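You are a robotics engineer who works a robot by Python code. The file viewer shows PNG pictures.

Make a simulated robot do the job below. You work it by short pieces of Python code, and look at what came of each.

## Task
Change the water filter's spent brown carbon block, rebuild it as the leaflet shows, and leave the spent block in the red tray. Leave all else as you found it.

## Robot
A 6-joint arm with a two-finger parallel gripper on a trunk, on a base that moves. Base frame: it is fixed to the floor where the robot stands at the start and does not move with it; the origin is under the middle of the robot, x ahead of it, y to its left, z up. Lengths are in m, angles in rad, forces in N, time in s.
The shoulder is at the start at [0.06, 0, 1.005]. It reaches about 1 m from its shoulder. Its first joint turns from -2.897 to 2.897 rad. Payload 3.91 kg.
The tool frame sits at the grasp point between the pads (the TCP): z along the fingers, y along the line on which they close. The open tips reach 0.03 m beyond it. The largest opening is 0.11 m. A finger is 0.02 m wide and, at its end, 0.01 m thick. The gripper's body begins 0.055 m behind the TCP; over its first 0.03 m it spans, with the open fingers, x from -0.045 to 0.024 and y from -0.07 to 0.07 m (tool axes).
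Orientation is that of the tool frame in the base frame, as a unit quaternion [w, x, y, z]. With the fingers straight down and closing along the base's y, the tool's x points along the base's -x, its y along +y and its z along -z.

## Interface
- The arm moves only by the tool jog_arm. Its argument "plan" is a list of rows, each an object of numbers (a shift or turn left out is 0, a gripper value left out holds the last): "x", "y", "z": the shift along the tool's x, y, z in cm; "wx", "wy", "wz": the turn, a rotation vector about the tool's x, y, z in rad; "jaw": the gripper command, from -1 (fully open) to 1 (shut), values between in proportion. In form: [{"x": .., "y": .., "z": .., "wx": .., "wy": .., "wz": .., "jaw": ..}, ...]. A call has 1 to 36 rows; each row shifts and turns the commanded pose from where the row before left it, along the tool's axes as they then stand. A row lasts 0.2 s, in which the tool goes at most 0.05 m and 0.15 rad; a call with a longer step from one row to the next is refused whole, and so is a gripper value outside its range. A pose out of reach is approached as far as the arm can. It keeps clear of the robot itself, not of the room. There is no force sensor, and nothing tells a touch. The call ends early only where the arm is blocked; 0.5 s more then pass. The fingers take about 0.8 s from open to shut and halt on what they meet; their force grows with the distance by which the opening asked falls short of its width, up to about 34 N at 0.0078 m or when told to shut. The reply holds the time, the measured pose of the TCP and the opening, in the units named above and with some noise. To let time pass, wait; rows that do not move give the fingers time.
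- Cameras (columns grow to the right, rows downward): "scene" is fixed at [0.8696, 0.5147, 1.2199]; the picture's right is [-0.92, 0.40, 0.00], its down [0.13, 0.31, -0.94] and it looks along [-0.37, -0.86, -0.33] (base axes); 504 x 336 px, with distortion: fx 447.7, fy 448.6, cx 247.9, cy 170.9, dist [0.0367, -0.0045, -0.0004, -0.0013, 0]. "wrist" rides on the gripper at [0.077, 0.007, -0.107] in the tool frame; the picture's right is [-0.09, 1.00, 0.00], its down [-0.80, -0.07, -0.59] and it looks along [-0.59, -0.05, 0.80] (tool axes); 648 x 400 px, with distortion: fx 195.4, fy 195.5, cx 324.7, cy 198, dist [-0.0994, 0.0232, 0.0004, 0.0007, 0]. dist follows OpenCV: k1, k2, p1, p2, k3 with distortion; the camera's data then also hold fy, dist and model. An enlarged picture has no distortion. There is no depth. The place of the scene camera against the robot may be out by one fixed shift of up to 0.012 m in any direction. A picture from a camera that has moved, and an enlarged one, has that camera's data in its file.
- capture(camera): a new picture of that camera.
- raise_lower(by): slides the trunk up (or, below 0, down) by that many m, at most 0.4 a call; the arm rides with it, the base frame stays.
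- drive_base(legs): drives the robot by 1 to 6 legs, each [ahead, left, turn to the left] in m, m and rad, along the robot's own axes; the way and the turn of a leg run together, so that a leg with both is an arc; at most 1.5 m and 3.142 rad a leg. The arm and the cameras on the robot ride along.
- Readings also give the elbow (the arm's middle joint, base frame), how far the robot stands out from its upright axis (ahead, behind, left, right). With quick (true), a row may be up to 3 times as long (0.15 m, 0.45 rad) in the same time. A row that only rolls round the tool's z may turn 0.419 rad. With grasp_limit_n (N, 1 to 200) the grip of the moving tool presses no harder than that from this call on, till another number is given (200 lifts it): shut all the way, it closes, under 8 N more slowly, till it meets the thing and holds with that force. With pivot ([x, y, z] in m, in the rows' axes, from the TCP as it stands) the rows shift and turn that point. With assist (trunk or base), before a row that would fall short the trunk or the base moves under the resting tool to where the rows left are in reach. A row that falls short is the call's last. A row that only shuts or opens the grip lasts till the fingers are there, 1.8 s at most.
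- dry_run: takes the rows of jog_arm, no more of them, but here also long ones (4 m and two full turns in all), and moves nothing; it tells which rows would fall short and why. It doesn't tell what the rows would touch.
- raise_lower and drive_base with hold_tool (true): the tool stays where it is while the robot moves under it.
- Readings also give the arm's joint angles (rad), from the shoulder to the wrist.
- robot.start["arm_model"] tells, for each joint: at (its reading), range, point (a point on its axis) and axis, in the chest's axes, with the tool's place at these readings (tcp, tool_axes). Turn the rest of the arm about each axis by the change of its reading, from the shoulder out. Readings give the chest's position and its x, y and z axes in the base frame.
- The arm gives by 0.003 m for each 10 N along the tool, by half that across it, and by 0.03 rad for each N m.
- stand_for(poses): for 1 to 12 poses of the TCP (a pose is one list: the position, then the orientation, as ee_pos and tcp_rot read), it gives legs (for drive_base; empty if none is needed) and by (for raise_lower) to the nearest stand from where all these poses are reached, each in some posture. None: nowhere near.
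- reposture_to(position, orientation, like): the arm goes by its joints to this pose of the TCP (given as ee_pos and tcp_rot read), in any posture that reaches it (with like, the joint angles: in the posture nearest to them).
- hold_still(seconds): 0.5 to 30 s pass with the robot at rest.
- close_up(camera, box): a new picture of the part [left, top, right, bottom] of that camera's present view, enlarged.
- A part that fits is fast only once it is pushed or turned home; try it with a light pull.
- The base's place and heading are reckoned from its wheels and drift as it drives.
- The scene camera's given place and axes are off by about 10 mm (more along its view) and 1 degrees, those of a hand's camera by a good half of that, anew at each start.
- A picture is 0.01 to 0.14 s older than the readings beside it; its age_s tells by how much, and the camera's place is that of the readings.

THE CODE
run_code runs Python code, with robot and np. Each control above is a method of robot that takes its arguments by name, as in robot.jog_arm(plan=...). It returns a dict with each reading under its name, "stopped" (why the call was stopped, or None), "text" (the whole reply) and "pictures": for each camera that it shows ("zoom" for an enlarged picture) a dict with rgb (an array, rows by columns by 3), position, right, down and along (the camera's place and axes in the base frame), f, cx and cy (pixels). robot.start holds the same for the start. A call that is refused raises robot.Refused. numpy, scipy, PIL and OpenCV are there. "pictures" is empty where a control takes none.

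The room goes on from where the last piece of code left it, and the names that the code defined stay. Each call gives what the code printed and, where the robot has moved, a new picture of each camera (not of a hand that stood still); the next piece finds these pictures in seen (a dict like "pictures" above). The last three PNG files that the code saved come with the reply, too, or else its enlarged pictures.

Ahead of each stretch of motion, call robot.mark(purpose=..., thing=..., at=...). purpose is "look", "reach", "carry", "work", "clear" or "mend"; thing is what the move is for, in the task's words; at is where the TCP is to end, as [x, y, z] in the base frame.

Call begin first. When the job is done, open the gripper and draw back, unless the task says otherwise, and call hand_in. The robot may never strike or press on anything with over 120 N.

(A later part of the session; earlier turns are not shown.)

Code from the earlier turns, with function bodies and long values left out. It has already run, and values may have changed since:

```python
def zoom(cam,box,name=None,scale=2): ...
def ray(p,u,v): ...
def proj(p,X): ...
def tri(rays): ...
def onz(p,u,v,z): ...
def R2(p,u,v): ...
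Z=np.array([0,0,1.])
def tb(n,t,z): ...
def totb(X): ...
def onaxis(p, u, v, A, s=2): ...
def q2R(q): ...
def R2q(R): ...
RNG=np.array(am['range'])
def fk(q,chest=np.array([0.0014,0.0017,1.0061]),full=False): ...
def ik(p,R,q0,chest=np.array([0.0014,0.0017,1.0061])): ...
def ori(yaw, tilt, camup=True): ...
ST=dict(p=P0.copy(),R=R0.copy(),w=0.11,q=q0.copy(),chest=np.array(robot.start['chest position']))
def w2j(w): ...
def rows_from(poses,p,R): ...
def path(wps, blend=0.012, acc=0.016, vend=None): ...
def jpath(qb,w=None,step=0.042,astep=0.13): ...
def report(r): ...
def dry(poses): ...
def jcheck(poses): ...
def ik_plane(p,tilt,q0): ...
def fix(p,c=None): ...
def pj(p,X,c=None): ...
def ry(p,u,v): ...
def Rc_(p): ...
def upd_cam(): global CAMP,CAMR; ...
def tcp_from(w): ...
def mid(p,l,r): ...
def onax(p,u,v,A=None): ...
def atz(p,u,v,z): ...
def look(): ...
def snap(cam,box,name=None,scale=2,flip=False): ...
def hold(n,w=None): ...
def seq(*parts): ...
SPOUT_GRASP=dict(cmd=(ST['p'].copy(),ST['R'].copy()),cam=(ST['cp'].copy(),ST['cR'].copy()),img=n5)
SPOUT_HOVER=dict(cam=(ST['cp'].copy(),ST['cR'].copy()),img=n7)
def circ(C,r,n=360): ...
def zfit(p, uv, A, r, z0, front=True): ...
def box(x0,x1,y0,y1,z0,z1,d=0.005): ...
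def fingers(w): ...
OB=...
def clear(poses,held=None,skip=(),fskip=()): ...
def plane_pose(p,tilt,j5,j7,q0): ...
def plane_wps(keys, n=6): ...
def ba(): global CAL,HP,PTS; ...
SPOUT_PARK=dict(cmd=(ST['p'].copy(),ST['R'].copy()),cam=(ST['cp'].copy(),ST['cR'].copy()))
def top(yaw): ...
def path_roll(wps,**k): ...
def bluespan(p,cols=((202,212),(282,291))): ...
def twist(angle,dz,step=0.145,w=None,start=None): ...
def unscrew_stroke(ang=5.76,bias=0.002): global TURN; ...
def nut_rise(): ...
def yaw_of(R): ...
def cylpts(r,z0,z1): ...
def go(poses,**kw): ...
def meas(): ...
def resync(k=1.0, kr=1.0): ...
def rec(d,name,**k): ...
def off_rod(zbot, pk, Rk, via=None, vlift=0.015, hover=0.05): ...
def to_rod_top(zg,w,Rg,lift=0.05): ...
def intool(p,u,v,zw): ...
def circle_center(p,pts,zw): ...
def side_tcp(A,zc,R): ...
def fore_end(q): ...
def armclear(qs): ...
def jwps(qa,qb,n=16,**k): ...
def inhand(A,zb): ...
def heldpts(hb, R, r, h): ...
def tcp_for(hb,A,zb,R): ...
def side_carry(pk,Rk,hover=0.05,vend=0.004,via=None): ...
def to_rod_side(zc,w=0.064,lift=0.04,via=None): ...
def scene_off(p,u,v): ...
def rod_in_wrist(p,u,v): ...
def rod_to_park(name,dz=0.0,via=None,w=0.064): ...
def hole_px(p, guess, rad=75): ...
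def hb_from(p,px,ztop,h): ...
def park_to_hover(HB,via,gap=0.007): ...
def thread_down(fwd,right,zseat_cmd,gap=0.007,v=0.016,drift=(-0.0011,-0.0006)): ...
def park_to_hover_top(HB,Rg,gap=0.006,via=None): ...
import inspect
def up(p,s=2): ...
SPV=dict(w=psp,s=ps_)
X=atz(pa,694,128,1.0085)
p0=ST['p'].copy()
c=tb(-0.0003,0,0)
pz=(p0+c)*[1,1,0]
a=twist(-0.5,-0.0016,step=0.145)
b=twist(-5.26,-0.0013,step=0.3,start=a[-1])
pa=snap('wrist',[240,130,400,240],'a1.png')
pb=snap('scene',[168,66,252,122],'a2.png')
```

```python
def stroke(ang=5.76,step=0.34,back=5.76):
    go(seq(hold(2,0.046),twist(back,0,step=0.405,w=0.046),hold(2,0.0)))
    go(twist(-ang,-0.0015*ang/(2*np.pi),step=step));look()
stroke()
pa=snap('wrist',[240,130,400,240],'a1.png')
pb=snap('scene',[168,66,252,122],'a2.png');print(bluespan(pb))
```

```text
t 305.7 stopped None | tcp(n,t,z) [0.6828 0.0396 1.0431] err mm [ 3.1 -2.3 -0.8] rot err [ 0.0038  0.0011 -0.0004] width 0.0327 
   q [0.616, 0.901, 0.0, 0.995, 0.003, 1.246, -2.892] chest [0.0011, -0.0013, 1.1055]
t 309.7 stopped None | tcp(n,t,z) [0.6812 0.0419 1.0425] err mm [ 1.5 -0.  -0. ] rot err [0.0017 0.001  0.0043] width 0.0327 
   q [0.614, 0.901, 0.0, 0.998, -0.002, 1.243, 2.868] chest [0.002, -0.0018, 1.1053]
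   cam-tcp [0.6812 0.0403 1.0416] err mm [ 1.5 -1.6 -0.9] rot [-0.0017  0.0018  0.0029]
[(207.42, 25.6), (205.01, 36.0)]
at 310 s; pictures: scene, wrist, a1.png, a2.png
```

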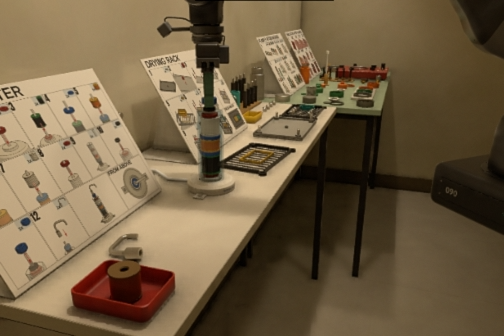

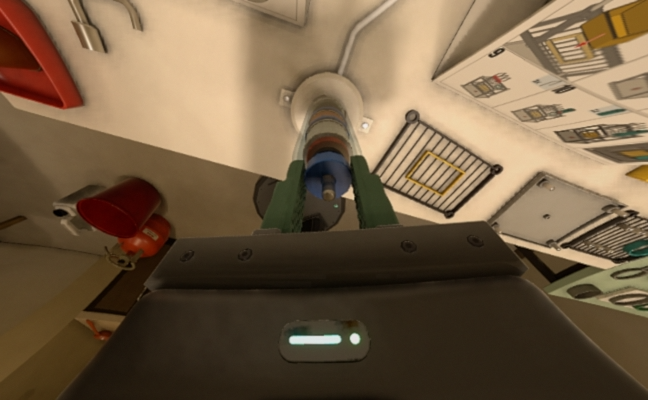

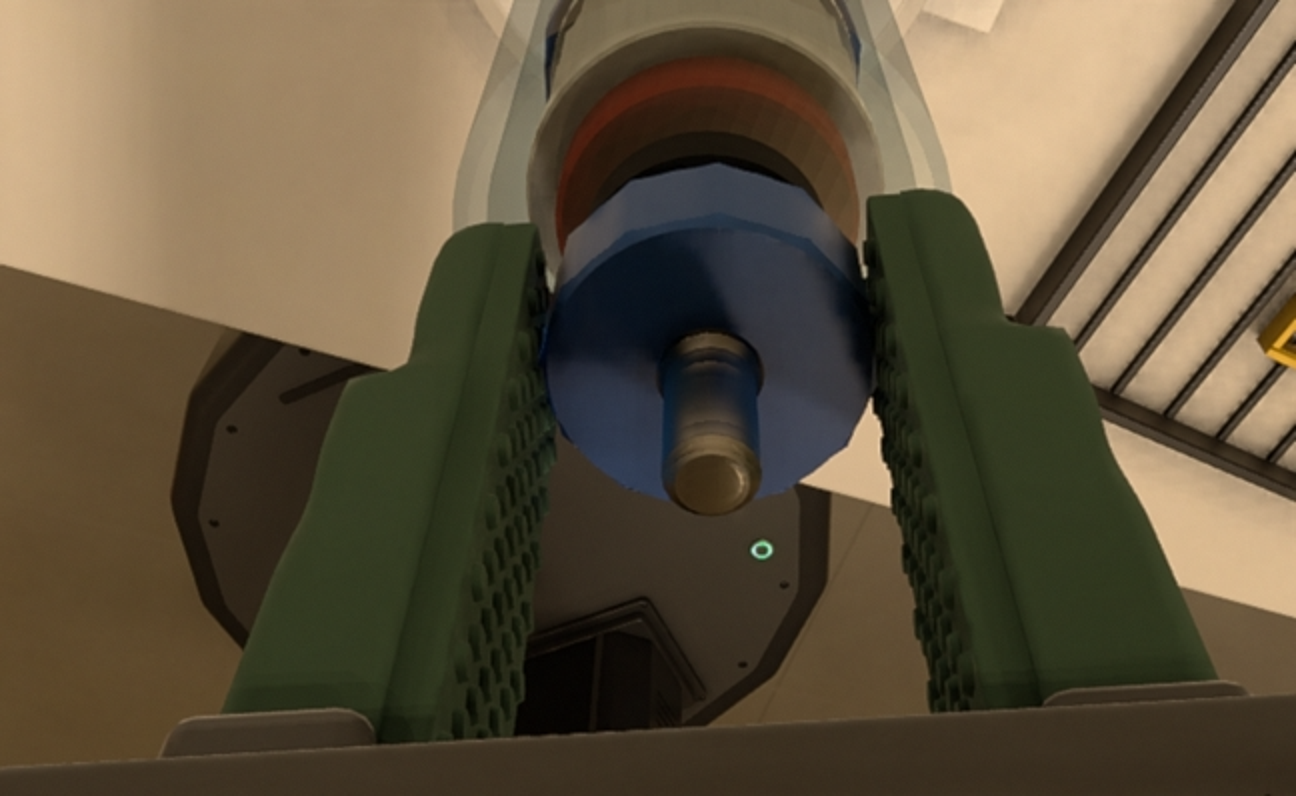

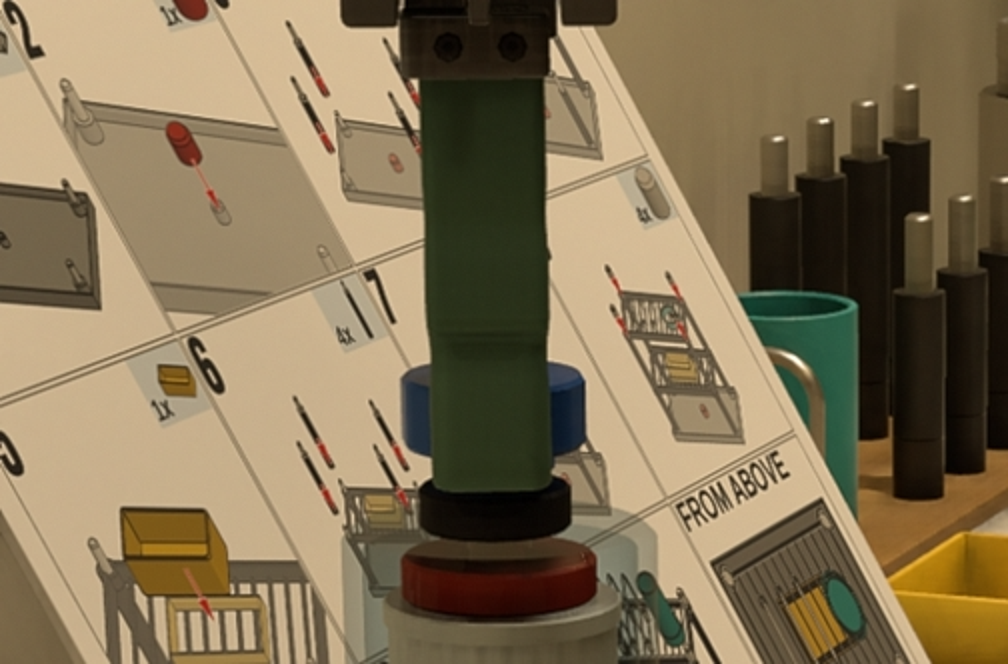

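```python
def stroke(ang=5.76,step=0.34,back=5.76,shift=np.zeros(3)):
    p0,R0=ST['p'].copy(),ST['R'].copy()
    go(seq([(p0+shift/2,None,0.046),(p0+shift,None,0.046)],twist(back,0,step=0.405,w=0.046,start=(p0+shift,R0)),hold(2,0.0)))
    go(twist(-ang,-0.0015*ang/(2*np.pi),step=step));look()
stroke(shift=tb(-0.001,-0.0003,0.0005))
pa=snap('wrist',[240,130,400,240],'a1.png')
pb=snap('scene',[168,66,252,122],'a2.png');print(bluespan(pb))
```

```text
t 315.5 stopped None | tcp(n,t,z) [0.6798 0.0406 1.0415] err mm [ 1.1 -1.  -1.5] rot err [-0.0006  0.0019  0.0023] width 0.0327 
   q [0.616, 0.897, 0.0, 1.002, 0.0, 1.241, -2.894] chest [0.0021, -0.0014, 1.1053]
t 319.6 stopped None | tcp(n,t,z) [0.6805 0.0406 1.0416] err mm [ 1.8 -1.  -0. ] rot err [-0.001   0.0017  0.0019] width 0.0327 
   q [0.616, 0.897, 0.0, 1.005, 0.0, 1.237, 2.869] chest [0.002, -0.0019, 1.1053]
   cam-tcp [0.681  0.0405 1.0408] err mm [ 2.3 -1.1 -0.9] rot [0.0006 0.0013 0.0028]
[(211.07, 25.5), (208.97, 35.7)]
at 320 s; pictures: scene, wrist, a1.png, a2.png
```

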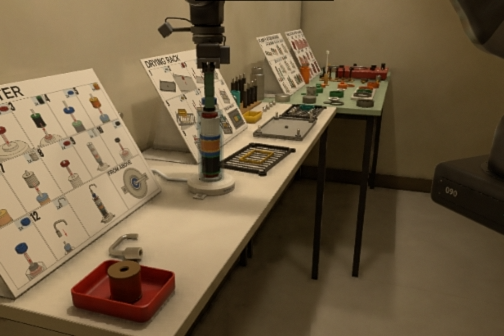

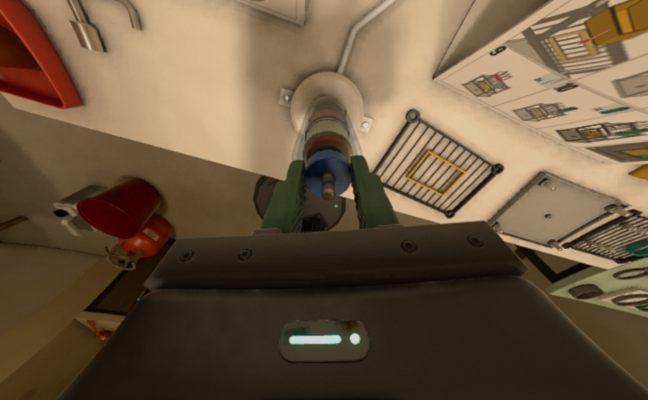

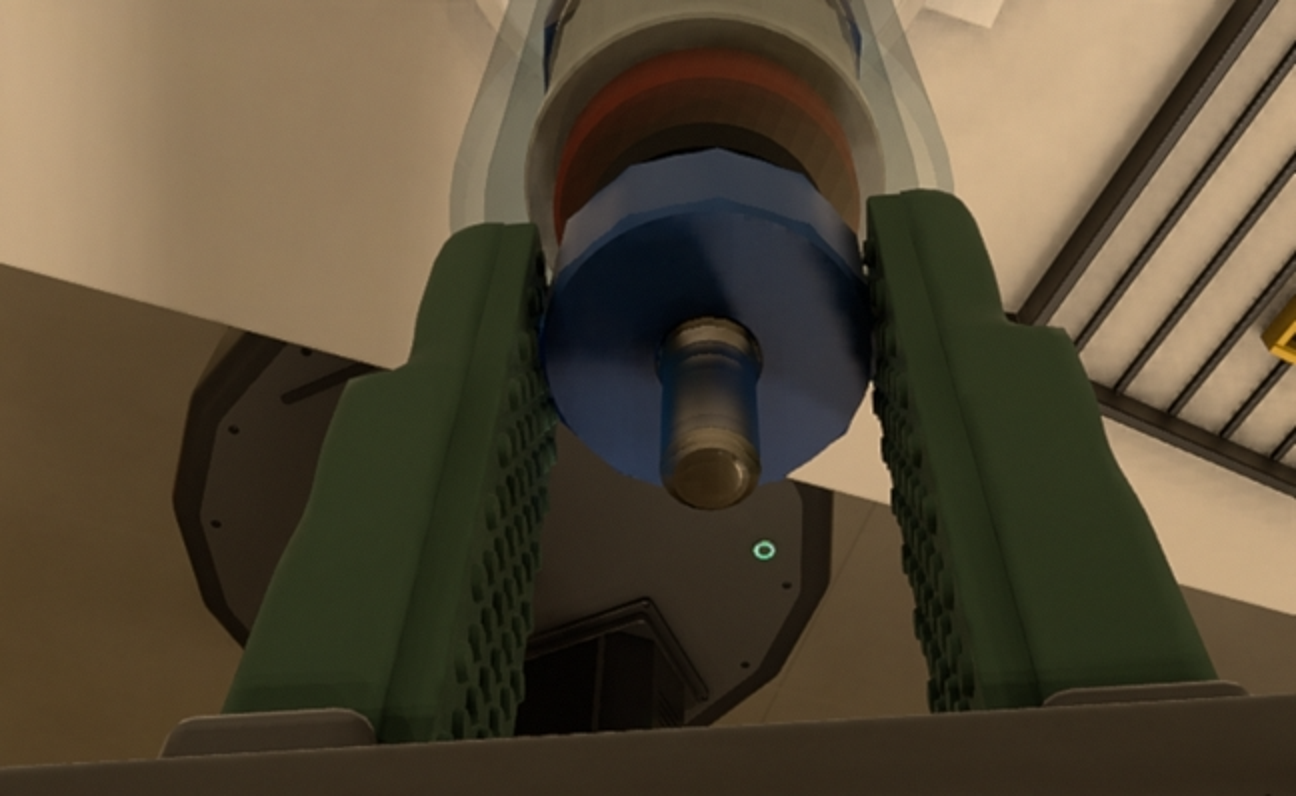

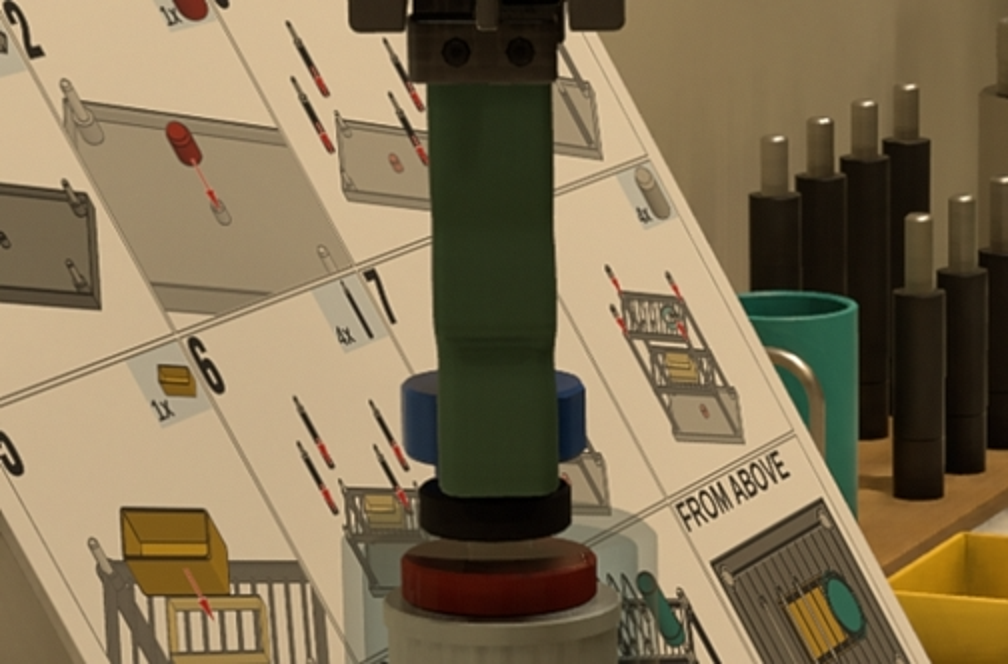

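```python
stroke(shift=tb(0,0,0.0003))
pa=snap('wrist',[240,130,400,240],'a1.png')
pb=snap('scene',[168,66,252,122],'a2.png');print(bluespan(pb))
```

```text
t 324.9 stopped None | tcp(n,t,z) [0.6803 0.0411 1.0419] err mm [ 1.6 -0.5 -0. ] rot err [-0.0011  0.0038 -0.0004] width 0.033 
   q [0.614, 0.901, 0.0, 1.002, 0.0, 1.243, -2.889] chest [0.0016, -0.0014, 1.1053]
t 328.9 stopped None | tcp(n,t,z) [0.6819 0.0409 1.0385] err mm [ 3.2 -0.7 -2.1] rot err [-0.0017 -0.001   0.0019] width 0.033 
   q [0.614, 0.901, 0.0, 1.005, -0.003, 1.236, 2.871] chest [0.0017, -0.0019, 1.1053]
   cam-tcp [0.68   0.0404 1.039 ] err mm [ 1.3 -1.2 -1.6] rot [-0.0019  0.0008  0.0012]
[(215.11, 25.0), (212.54, 36.0)]
at 329 s; pictures: scene, wrist, a1.png, a2.png
```

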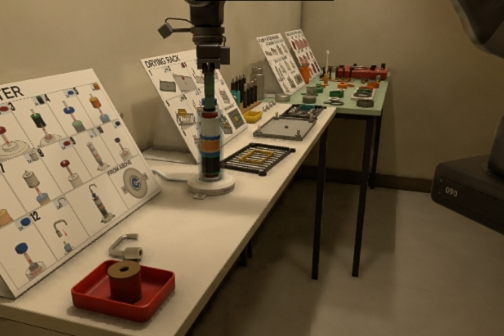

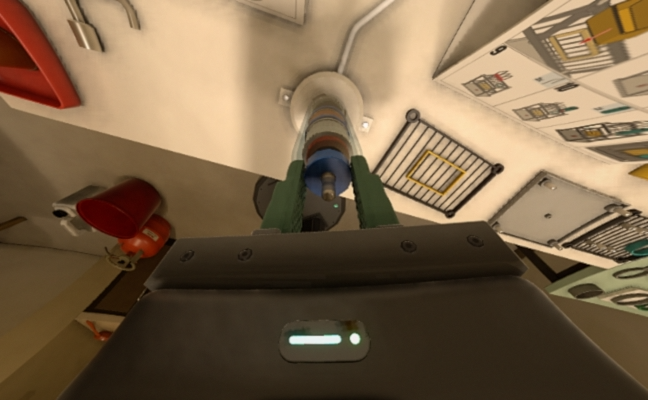

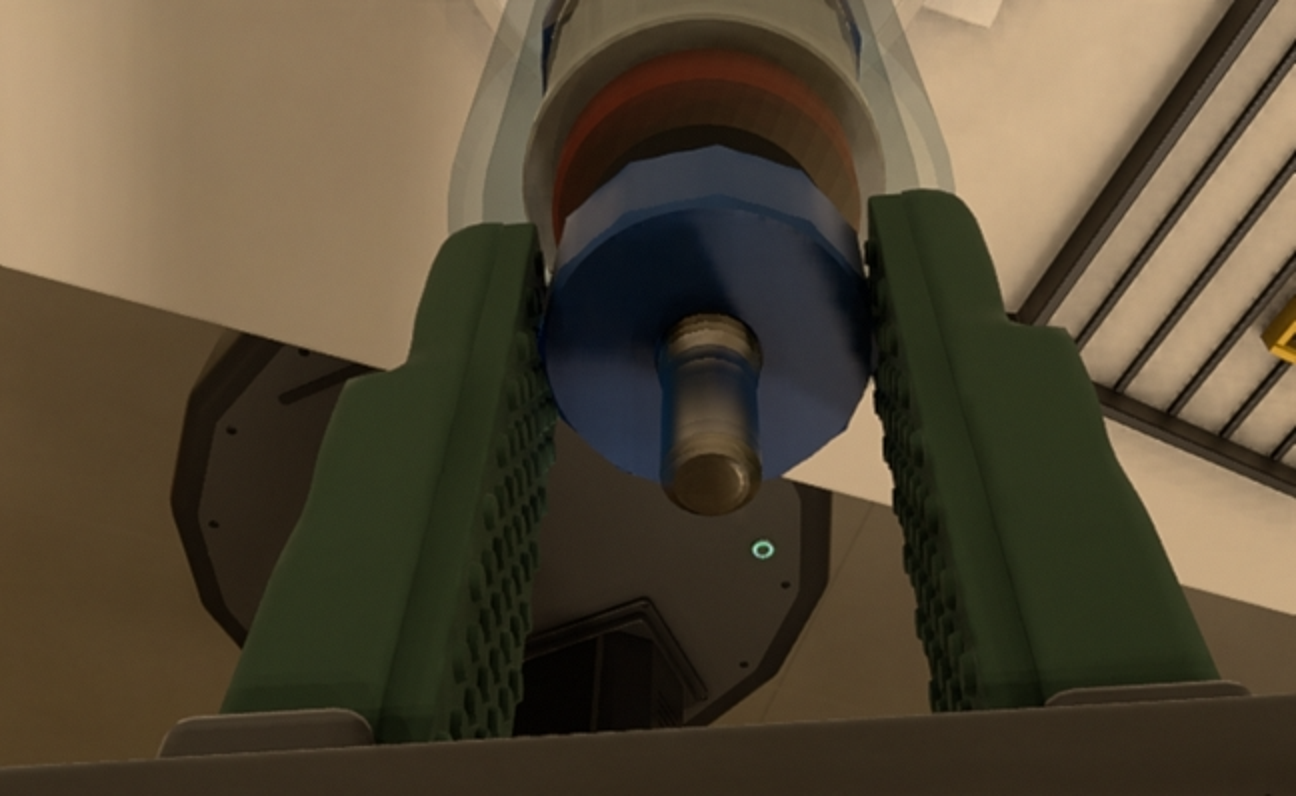

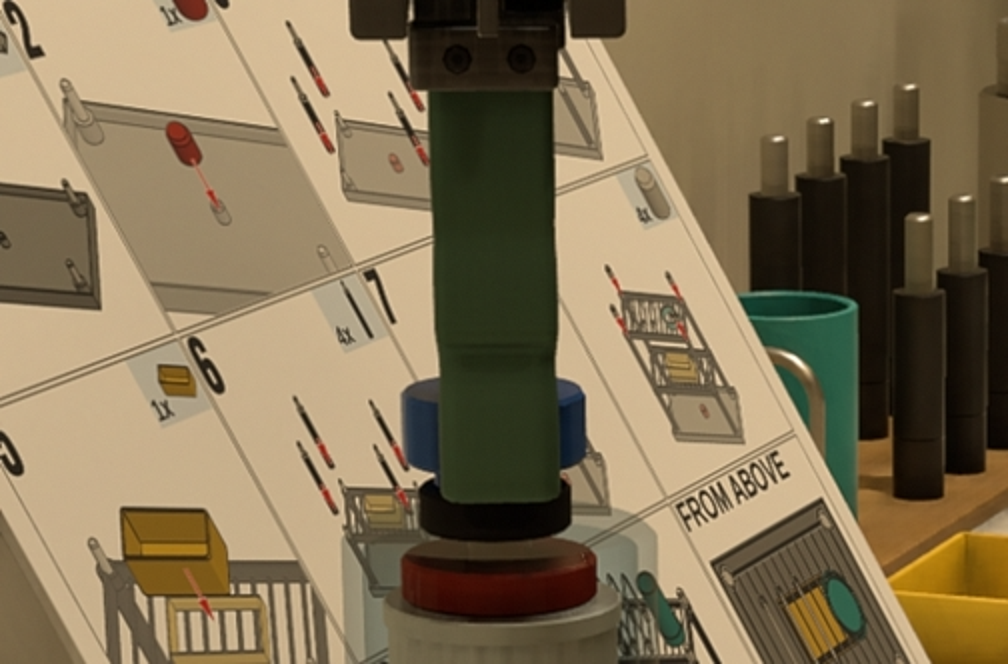

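```python
p0,R0=ST['p'].copy(),ST['R'].copy()
go(seq(hold(2,0.046),twist(4.19,0,step=0.405,w=0.046),hold(2,0.0)));look()
pa0=snap('wrist',[280,135,376,205],'a3.png')
go(twist(-1.65,-0.0004,step=0.22));look()
pa=snap('wrist',[280,135,376,205],'a1.png')
pb=snap('scene',[168,66,252,122],'a2.png');print(bluespan(pb))
```

```text
t 333.5 stopped None | tcp(n,t,z) [0.6802 0.0409 1.0384] err mm [ 1.5 -0.7 -2.2] rot err [ 0.0026 -0.0037  0.0002] width 0.0326 
   q [0.614, 0.899, 0.0, 1.007, 0.0, 1.229, -1.321] chest [0.0021, -0.0017, 1.1053]
   cam-tcp [0.6813 0.04   1.0398] err mm [ 2.6 -1.6 -0.8] rot [-0.0001 -0.0022  0.0034]
t 335.9 stopped None | tcp(n,t,z) [0.6814 0.0403 1.0374] err mm [ 2.7 -1.3 -2.8] rot err [-0.001  -0.0044  0.0002] width 0.0326 
   q [0.616, 0.899, 0.0, 1.009, -0.002, 1.227, 0.328] chest [0.0023, -0.0018, 1.1052]
   cam-tcp [0.6811 0.0397 1.0379] err mm [ 2.4 -1.9 -2.3] rot [-0.0006 -0.0055  0.0014]
[(0.0, 0.0), (210.95, 41.5)]
at 336 s; pictures: scene, wrist, a3.png, a1.png, a2.png
```

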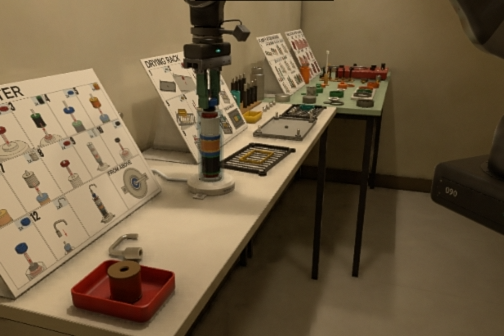

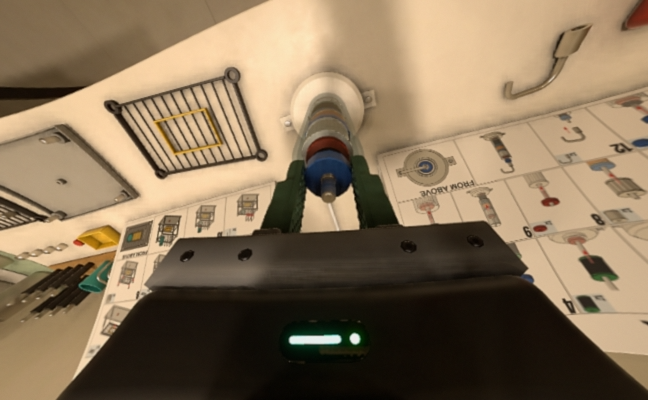

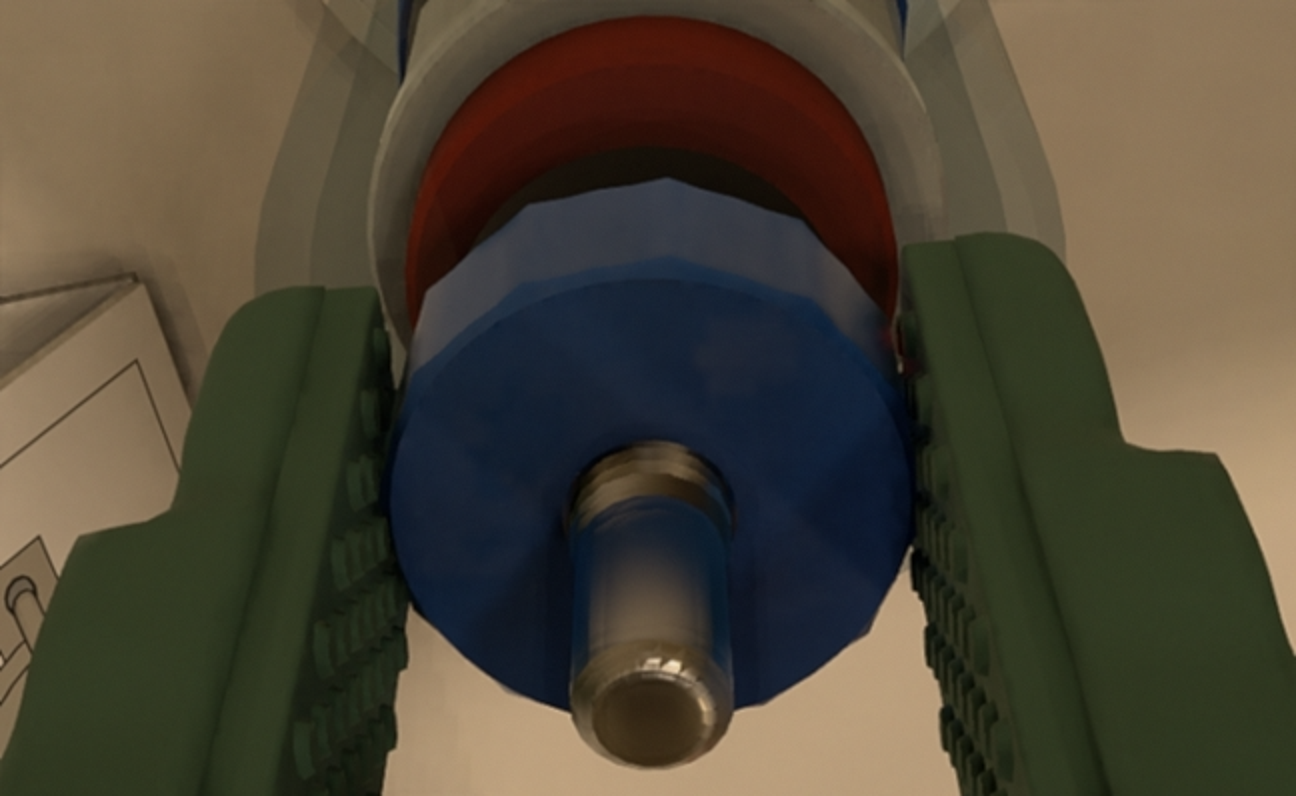

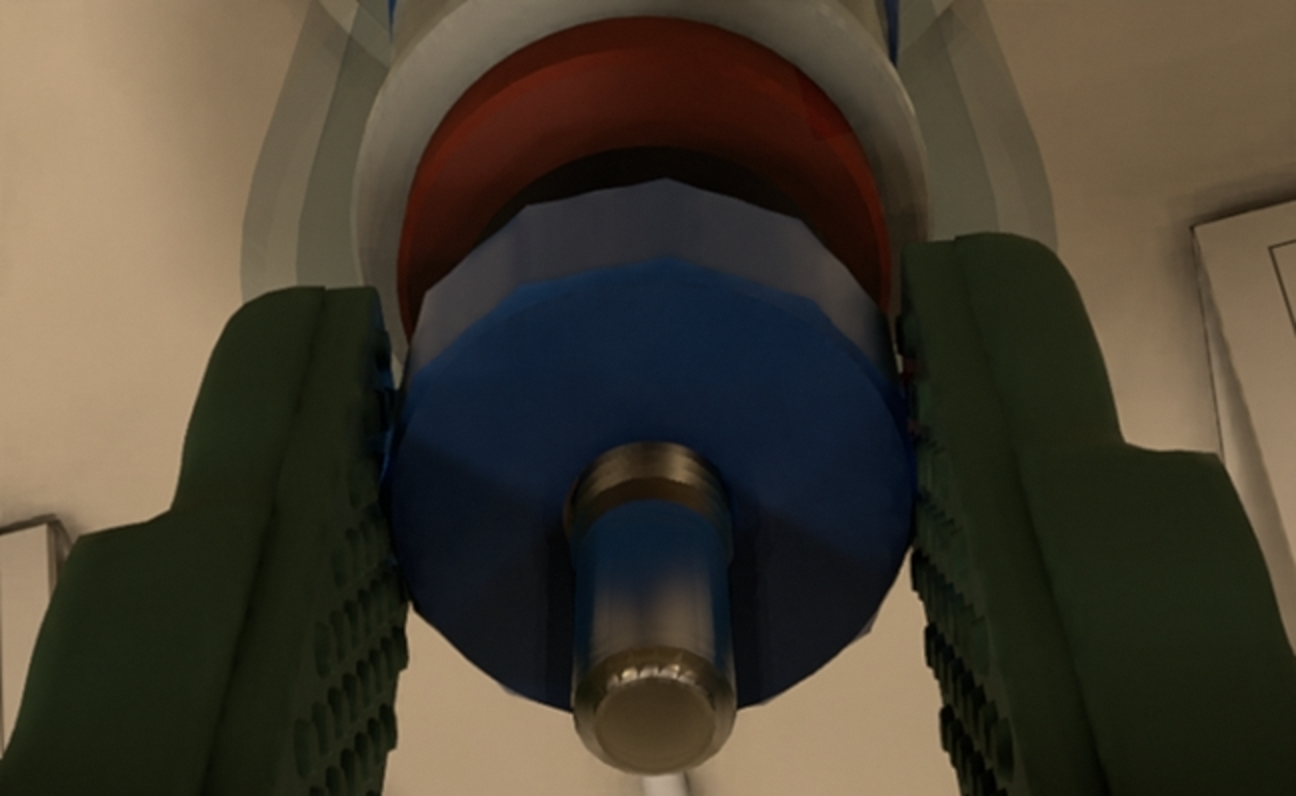

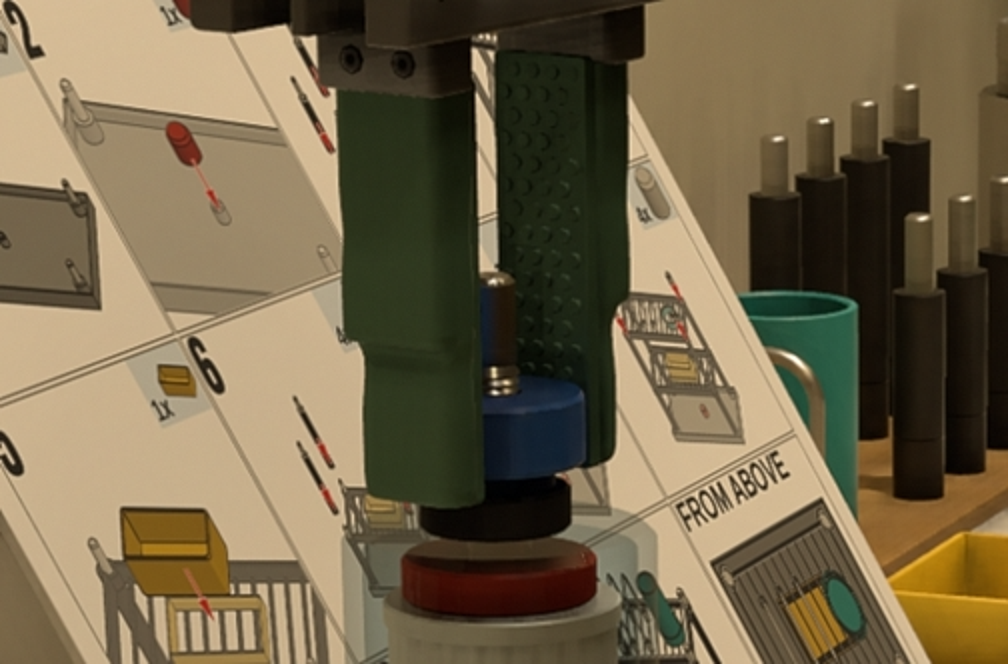

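```python
go(twist(-0.4,-0.0001,step=0.12));look()
pa=snap('wrist',[280,135,376,205],'a1.png')
pb=snap('scene',[168,66,252,122],'a2.png');print(bluespan(pb))
```

```text
t 337.2 stopped None | tcp(n,t,z) [0.6813 0.0402 1.0373] err mm [ 2.6 -1.4 -2.8] rot err [-0.0017 -0.0061  0.0027] width 0.0326 
   q [0.616, 0.899, 0.0, 1.011, -0.002, 1.225, 0.728] chest [0.0024, -0.0019, 1.1053]
   cam-tcp [0.6809 0.041  1.0365] err mm [ 2.2 -0.6 -3.5] rot [-0.0017 -0.0061  0.003 ]
[(0.0, 0.0), (212.07, 41.0)]
at 337 s; pictures: scene, wrist, a1.png, a2.png
```

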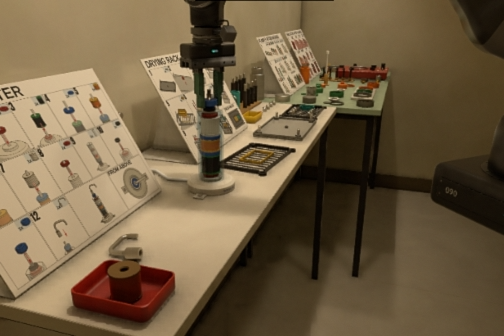

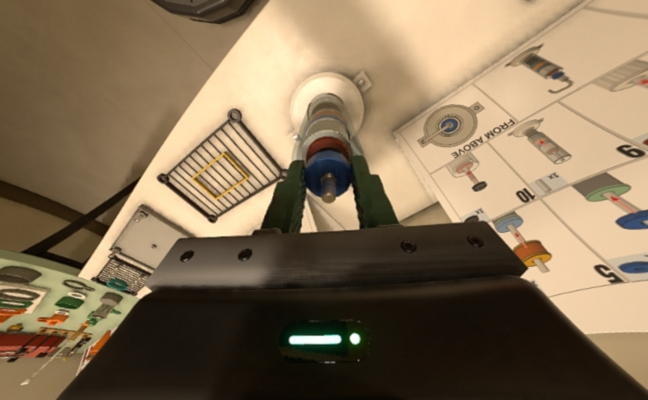

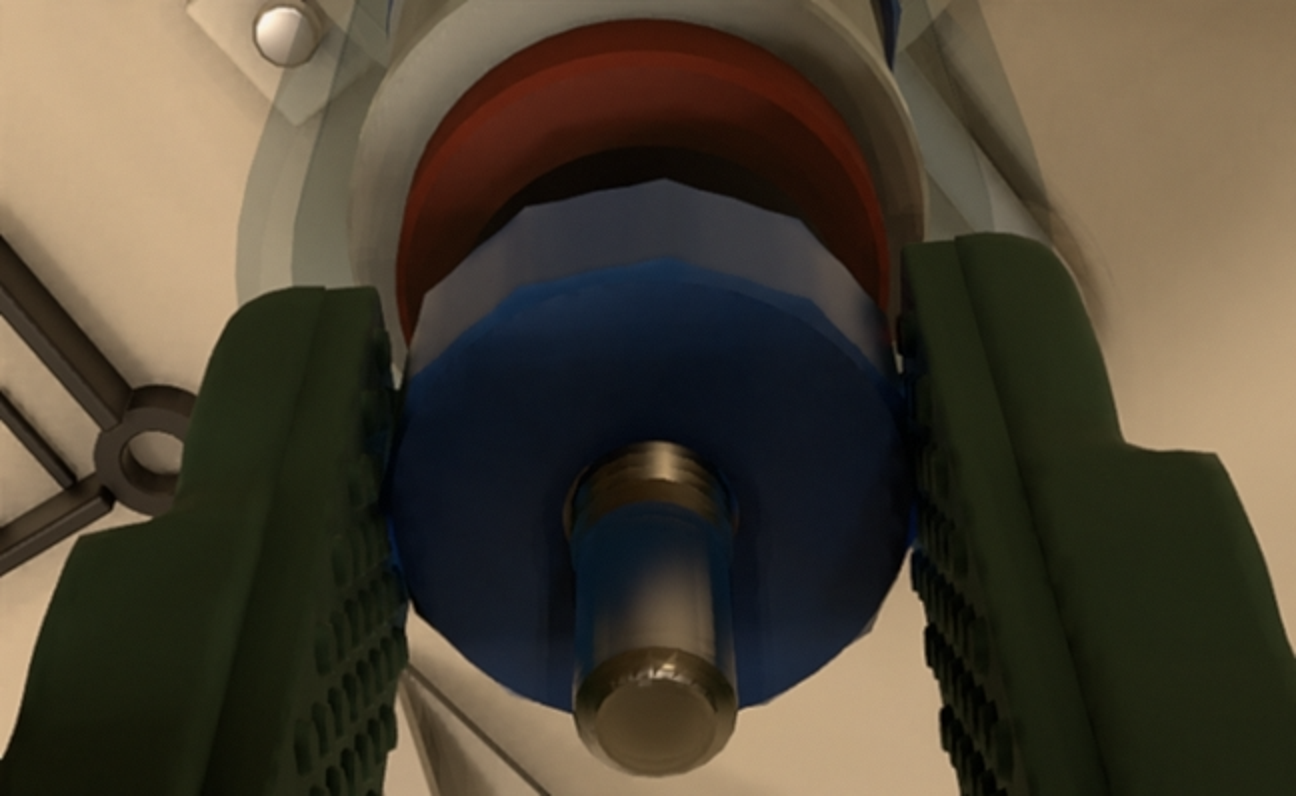

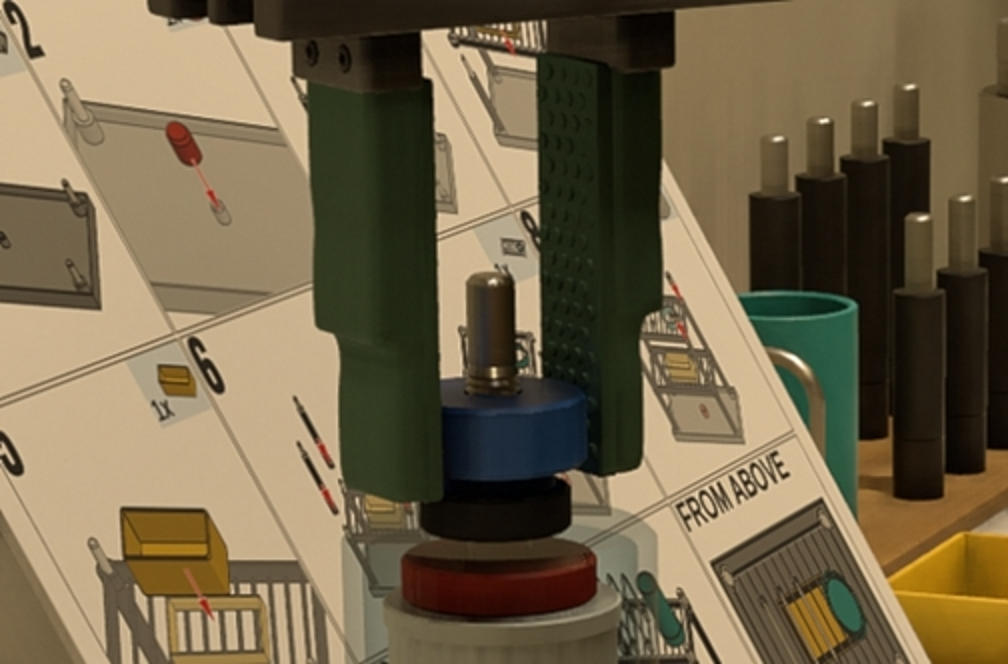

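```python
go(twist(-0.5,-0.0006,step=0.12));look()
pa=snap('wrist',[280,135,376,205],'a1.png')
pb=snap('scene',[168,66,252,122],'a2.png');print(bluespan(pb))
```

```text
t 338.6 stopped None | tcp(n,t,z) [0.6792 0.0409 1.0381] err mm [ 0.5 -0.7 -1.4] rot err [ 0.0012 -0.0043  0.0236] width 0.0326 
   q [0.614, 0.899, 0.0, 1.012, 0.0, 1.223, 1.208] chest [0.0022, -0.0015, 1.1053]
   cam-tcp [0.68   0.0416 1.0377] err mm [ 1.3 -0.  -1.8] rot [ 0.0008 -0.004   0.0234]
[(214.73, 23.5), (214.69, 30.4)]
at 339 s; pictures: scene, wrist, a1.png, a2.png
```

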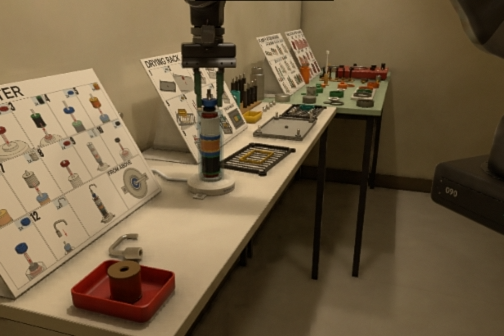

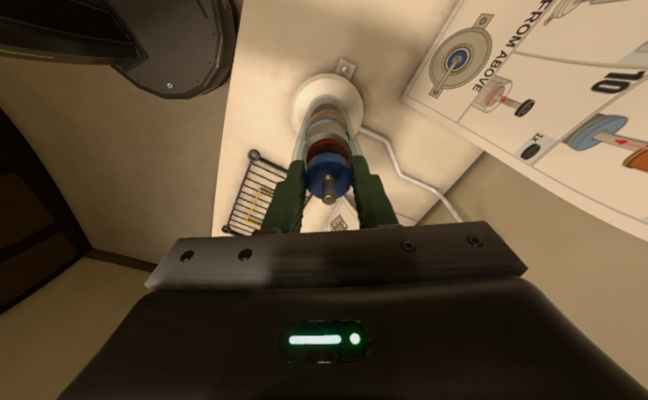

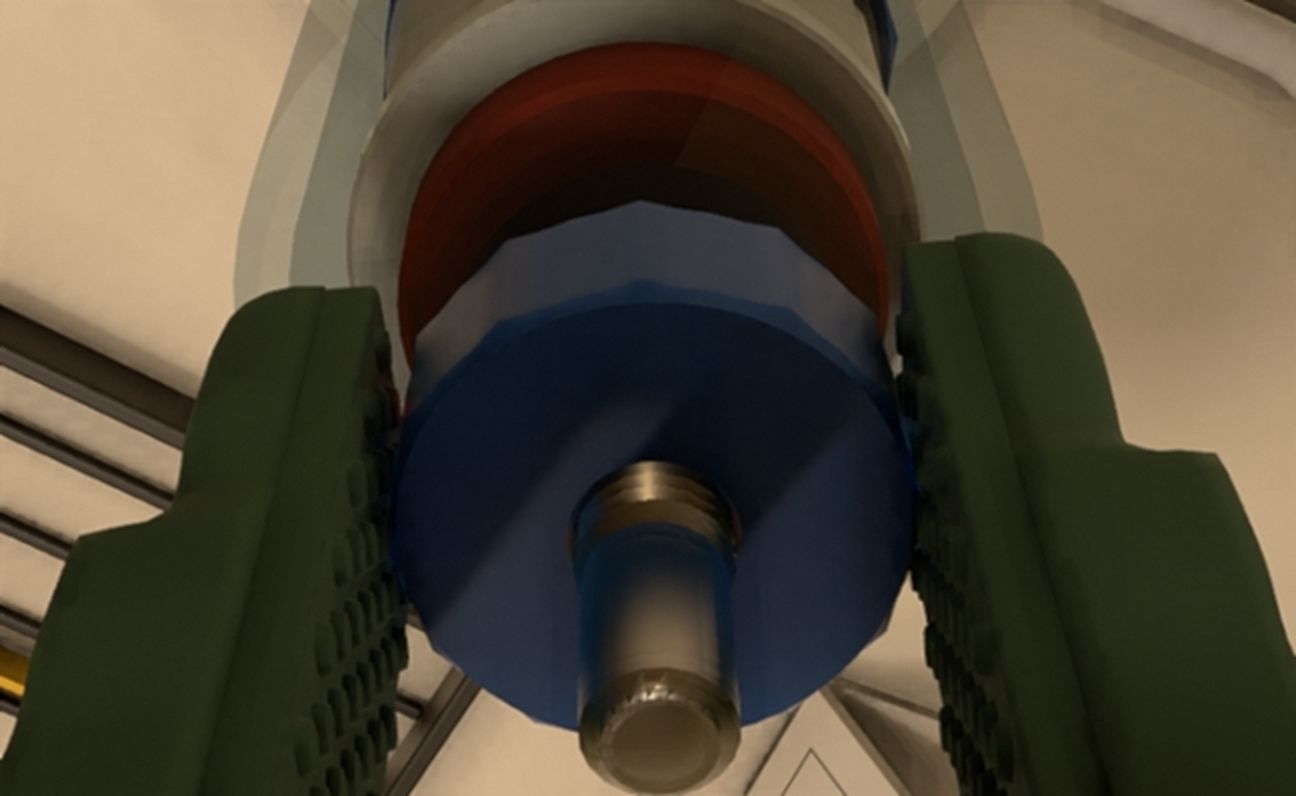

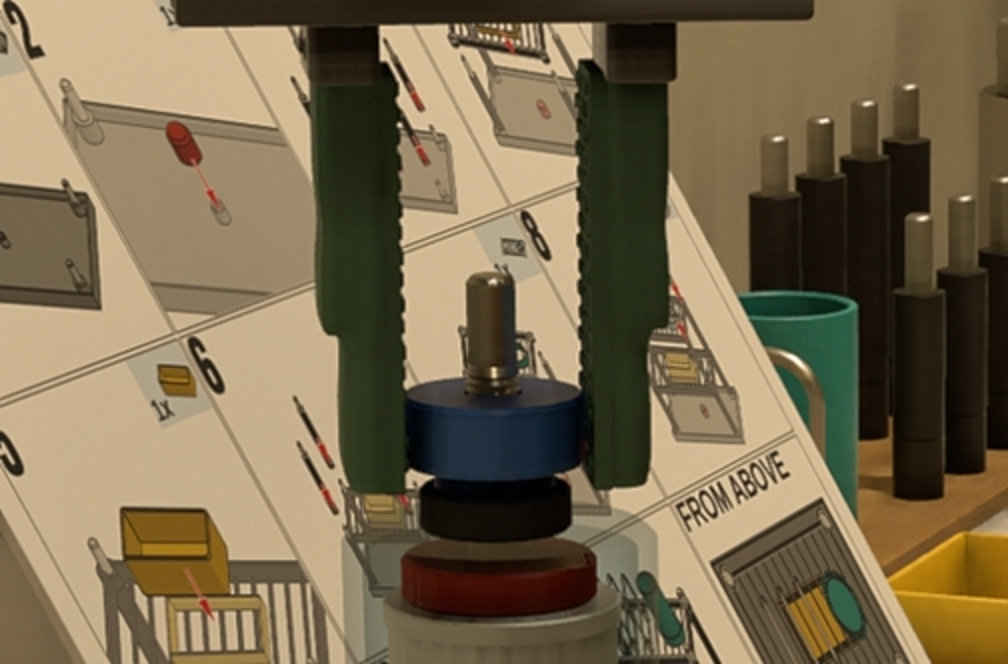

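```python
w_,s_=SPV['w'],SPV['s']
def tr(a,b):
    X,e=tri([ry(w_,*a),ry(s_,*b)]);print(totb(X).round(4),np.round(e,4));return X
Hh=tr((485,220),(466,506));Ee=tr((436,709),(433,328));Cc=tr((650,294),(322,508))
ax=(Cc-Hh);print(totb(ax),np.linalg.norm(ax))
print('end rel hole',totb(Ee-Hh),np.linalg.norm(Ee-Hh),'orig',np.linalg.norm(HP['end']-HP['hole']))
print(HP)
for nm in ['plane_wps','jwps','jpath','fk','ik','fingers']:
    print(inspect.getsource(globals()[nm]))
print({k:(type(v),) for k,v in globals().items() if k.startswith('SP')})
```

```text
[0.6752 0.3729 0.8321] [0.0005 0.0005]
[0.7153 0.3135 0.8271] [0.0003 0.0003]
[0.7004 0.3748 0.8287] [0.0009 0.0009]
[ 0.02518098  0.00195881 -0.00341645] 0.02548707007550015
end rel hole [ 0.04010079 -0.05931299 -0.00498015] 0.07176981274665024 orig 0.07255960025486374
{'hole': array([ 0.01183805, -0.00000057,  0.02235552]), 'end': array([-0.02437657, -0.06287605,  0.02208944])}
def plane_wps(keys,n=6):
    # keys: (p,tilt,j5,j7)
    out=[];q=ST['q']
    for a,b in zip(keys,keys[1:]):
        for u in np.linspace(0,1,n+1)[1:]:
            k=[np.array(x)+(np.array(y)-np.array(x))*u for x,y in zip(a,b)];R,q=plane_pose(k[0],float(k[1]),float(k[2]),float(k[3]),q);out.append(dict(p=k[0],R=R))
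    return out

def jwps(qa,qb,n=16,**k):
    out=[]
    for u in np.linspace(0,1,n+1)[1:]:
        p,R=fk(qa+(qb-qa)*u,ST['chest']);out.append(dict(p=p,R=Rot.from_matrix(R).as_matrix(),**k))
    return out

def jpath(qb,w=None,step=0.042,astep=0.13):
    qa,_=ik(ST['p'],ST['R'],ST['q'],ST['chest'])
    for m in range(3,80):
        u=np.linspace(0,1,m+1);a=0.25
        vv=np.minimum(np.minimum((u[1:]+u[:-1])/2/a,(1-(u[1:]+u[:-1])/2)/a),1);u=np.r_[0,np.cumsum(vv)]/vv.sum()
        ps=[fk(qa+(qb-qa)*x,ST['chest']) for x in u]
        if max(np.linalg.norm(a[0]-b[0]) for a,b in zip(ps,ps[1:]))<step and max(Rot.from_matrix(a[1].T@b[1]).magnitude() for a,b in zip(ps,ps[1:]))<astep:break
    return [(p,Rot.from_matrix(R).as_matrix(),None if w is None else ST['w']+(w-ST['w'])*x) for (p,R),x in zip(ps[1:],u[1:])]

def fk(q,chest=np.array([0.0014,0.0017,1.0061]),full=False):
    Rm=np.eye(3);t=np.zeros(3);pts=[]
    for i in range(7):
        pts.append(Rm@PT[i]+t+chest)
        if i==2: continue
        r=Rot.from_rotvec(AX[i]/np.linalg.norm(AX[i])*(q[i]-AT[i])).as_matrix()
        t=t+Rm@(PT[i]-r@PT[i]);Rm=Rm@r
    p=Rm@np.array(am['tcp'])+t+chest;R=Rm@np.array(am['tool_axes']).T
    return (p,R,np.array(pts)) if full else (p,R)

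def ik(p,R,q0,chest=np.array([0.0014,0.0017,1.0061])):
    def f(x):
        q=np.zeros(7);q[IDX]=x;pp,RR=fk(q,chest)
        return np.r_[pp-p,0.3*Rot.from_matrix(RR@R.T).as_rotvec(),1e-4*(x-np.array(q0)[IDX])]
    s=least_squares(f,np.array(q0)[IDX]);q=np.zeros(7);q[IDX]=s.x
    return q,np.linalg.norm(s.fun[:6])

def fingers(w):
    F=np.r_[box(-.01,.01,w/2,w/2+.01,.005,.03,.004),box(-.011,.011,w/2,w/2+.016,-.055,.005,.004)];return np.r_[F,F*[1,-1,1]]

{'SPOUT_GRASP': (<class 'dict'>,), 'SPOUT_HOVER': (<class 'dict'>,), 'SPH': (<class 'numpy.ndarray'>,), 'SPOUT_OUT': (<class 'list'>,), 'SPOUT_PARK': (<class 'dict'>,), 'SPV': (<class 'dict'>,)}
at 339 s; pictures: none, as the robot has not moved
```

```python
RS2=ori(4.4,97.5,False)
a_=-RS2[:,0];Hc=tb(0.6752,0.3729,0.8323)
pg=Hc-RS2@HP['hole'];print('grasp',totb(pg),'pred end',totb(pg+RS2@HP['end']))
RS=ori(-1.3,0,False);pi_=tb(0.6583,0.0405,1.044)
for ch in (ST['chest'],ST['chest']-Z*0.1):
    q,e=ik(pg,RS2,np.array([0.1,1.2,0,0.8,0,1.0,0.49]),ch);print('pick',q.round(2),e)
    for dz in (0,0.03,0.05):
        for q0 in ([0.6,0.5,0,1.6,0.25,-0.5,-0.17],[0.6,0.5,0,1.6,3.0,0.5,-3.0]):
            q,e=ik(pi_+Z*dz,RS,np.array(q0),ch);print('ins',dz,q.round(2),round(e,5))
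print(RNG)
print(SPOUT_GRASP.keys(),SPOUT_HOVER.keys(),SPOUT_PARK.keys())
```

```text
grasp [0.68981152 0.37402487 0.85291909] pred end [0.71585736 0.31296708 0.82783685]
pick [0.17 1.43 0.   0.44 0.06 1.38 0.46] 6.812610551093395e-08
ins 0 [ 0.55  0.94  0.    1.8   0.21 -1.17 -0.08] 0.0
ins 0 [ 0.86  0.94  0.    1.81  3.01  1.18 -3.09] 0.0
ins 0.03 [ 0.55  0.86  0.    1.81  0.22 -1.11 -0.1 ] 0.0
ins 0.03 [ 0.86  0.86  0.    1.82  3.01  1.12 -3.08] 0.0
ins 0.05 [ 0.55  0.81  0.    1.81  0.22 -1.06 -0.11] 0.0
ins 0.05 [ 0.86  0.81  0.    1.82  3.    1.07 -3.08] 0.0
pick [0.17 1.3  0.   0.44 0.06 1.52 0.47] 7.193893629015744e-08
ins 0 [ 0.55  0.69  0.    1.8   0.24 -0.93 -0.15] 0.0
ins 0 [ 0.86  0.69  0.    1.82  2.99  0.94 -3.05] 0.0
ins 0.03 [ 0.55  0.62  0.    1.79  0.26 -0.85 -0.17] 0.0
ins 0.03 [ 0.86  0.62  0.    1.8   2.98  0.86 -3.04] 0.0
ins 0.05 [ 0.55  0.57  0.    1.77  0.27 -0.79 -0.2 ] 0.0
ins 0.05 [ 0.86  0.57  0.    1.79  2.97  0.8  -3.03] 0.0
[[-2.86234  2.86234]
 [-1.46608  2.05949]
 [ 0.       0.     ]
 [ 0.03491  2.6529 ]
 [-2.86234  2.86234]
 [-2.00713  2.00713]
 [-3.00197  3.00197]]
dict_keys(['cmd', 'cam', 'img']) dict_keys(['cam', 'img']) dict_keys(['cmd', 'cam'])
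at 339 s; pictures: none, as the robot has not moved
```

```python
OB['nut_on']=(0.6806,0.04,0.017,1.024)
p0=ST['p'].copy()
robot.mark(purpose='clear',thing='blue nut',at=list(p0+Z*0.055))
go(seq(hold(2,0.046)))
look();pb=snap('scene',[168,66,252,122],'a2.png');print(bluespan(pb))
pgc=pg+tb(-0.0010,0,0.0008)
pre=pgc-RS2[:,2]*0.022
d=(pg-p0)*[1,1,0];d/=np.linalg.norm(d)
wps=[dict(p=p0+Z*0.015,v=0.012,w=0.046),dict(p=p0+Z*0.056,v=0.03,w=0.046),dict(p=p0+Z*0.056+d*0.07,R=top(-48),w=0.042),dict(p=pg-d*0.07+Z*0.15,R=ori(-8,95,False),w=0.034),dict(p=pgc-RS2[:,2]*0.07,R=RS2,w=0.032),dict(p=pre+Z*0.01,v=0.025),dict(p=pre,v=0.008)]
ps=path(wps);clear(ps);qs=jcheck(ps);armclear(qs)
print(robot.dry_run(plan=rows_from(ps+[(pgc,RS2,None)],ST['p'],ST['R']))['text'])
```

```text
t 339.9 stopped None | tcp(n,t,z) [0.6797 0.0407 1.0377] err mm [ 1.  -0.9 -1.8] rot err [-0.0031  0.0047  0.0052] width 0.046 
   q [0.614, 0.902, 0.0, 1.011, -0.002, 1.232, 1.227] chest [0.0018, -0.0013, 1.1052]
   cam-tcp [0.6786 0.0419 1.0372] err mm [-0.1  0.3 -2.3] rot [-0.0009  0.0044  0.0037]
[(216.89, 19.4), (216.09, 27.0)]
rows 18 {'fing-rod': (0.0168, 0), 'fing-stack': (0.0118, 0), 'fing-spoutend': (0.0277, 17), 'fing-collar': (0.0055, 17), 'fing-pipe': (0.0095, 17), 'fing-washer_on': (0.0092, 0), 'fing-nut_on': (0.005, 1), 'fing-table': (0.0242, 17), 'fing-tray': (0.0231, 17)}
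rows 18 min [ 0.17  0.85  0.    0.41 -0.    1.25  0.46] max [0.61 1.4  0.   1.   0.06 1.48 1.23] step [0.05 0.09 0.   0.1  0.01 0.05 0.08]
{}
every row is in reach
at 340 s; pictures: scene, wrist, a2.png
```

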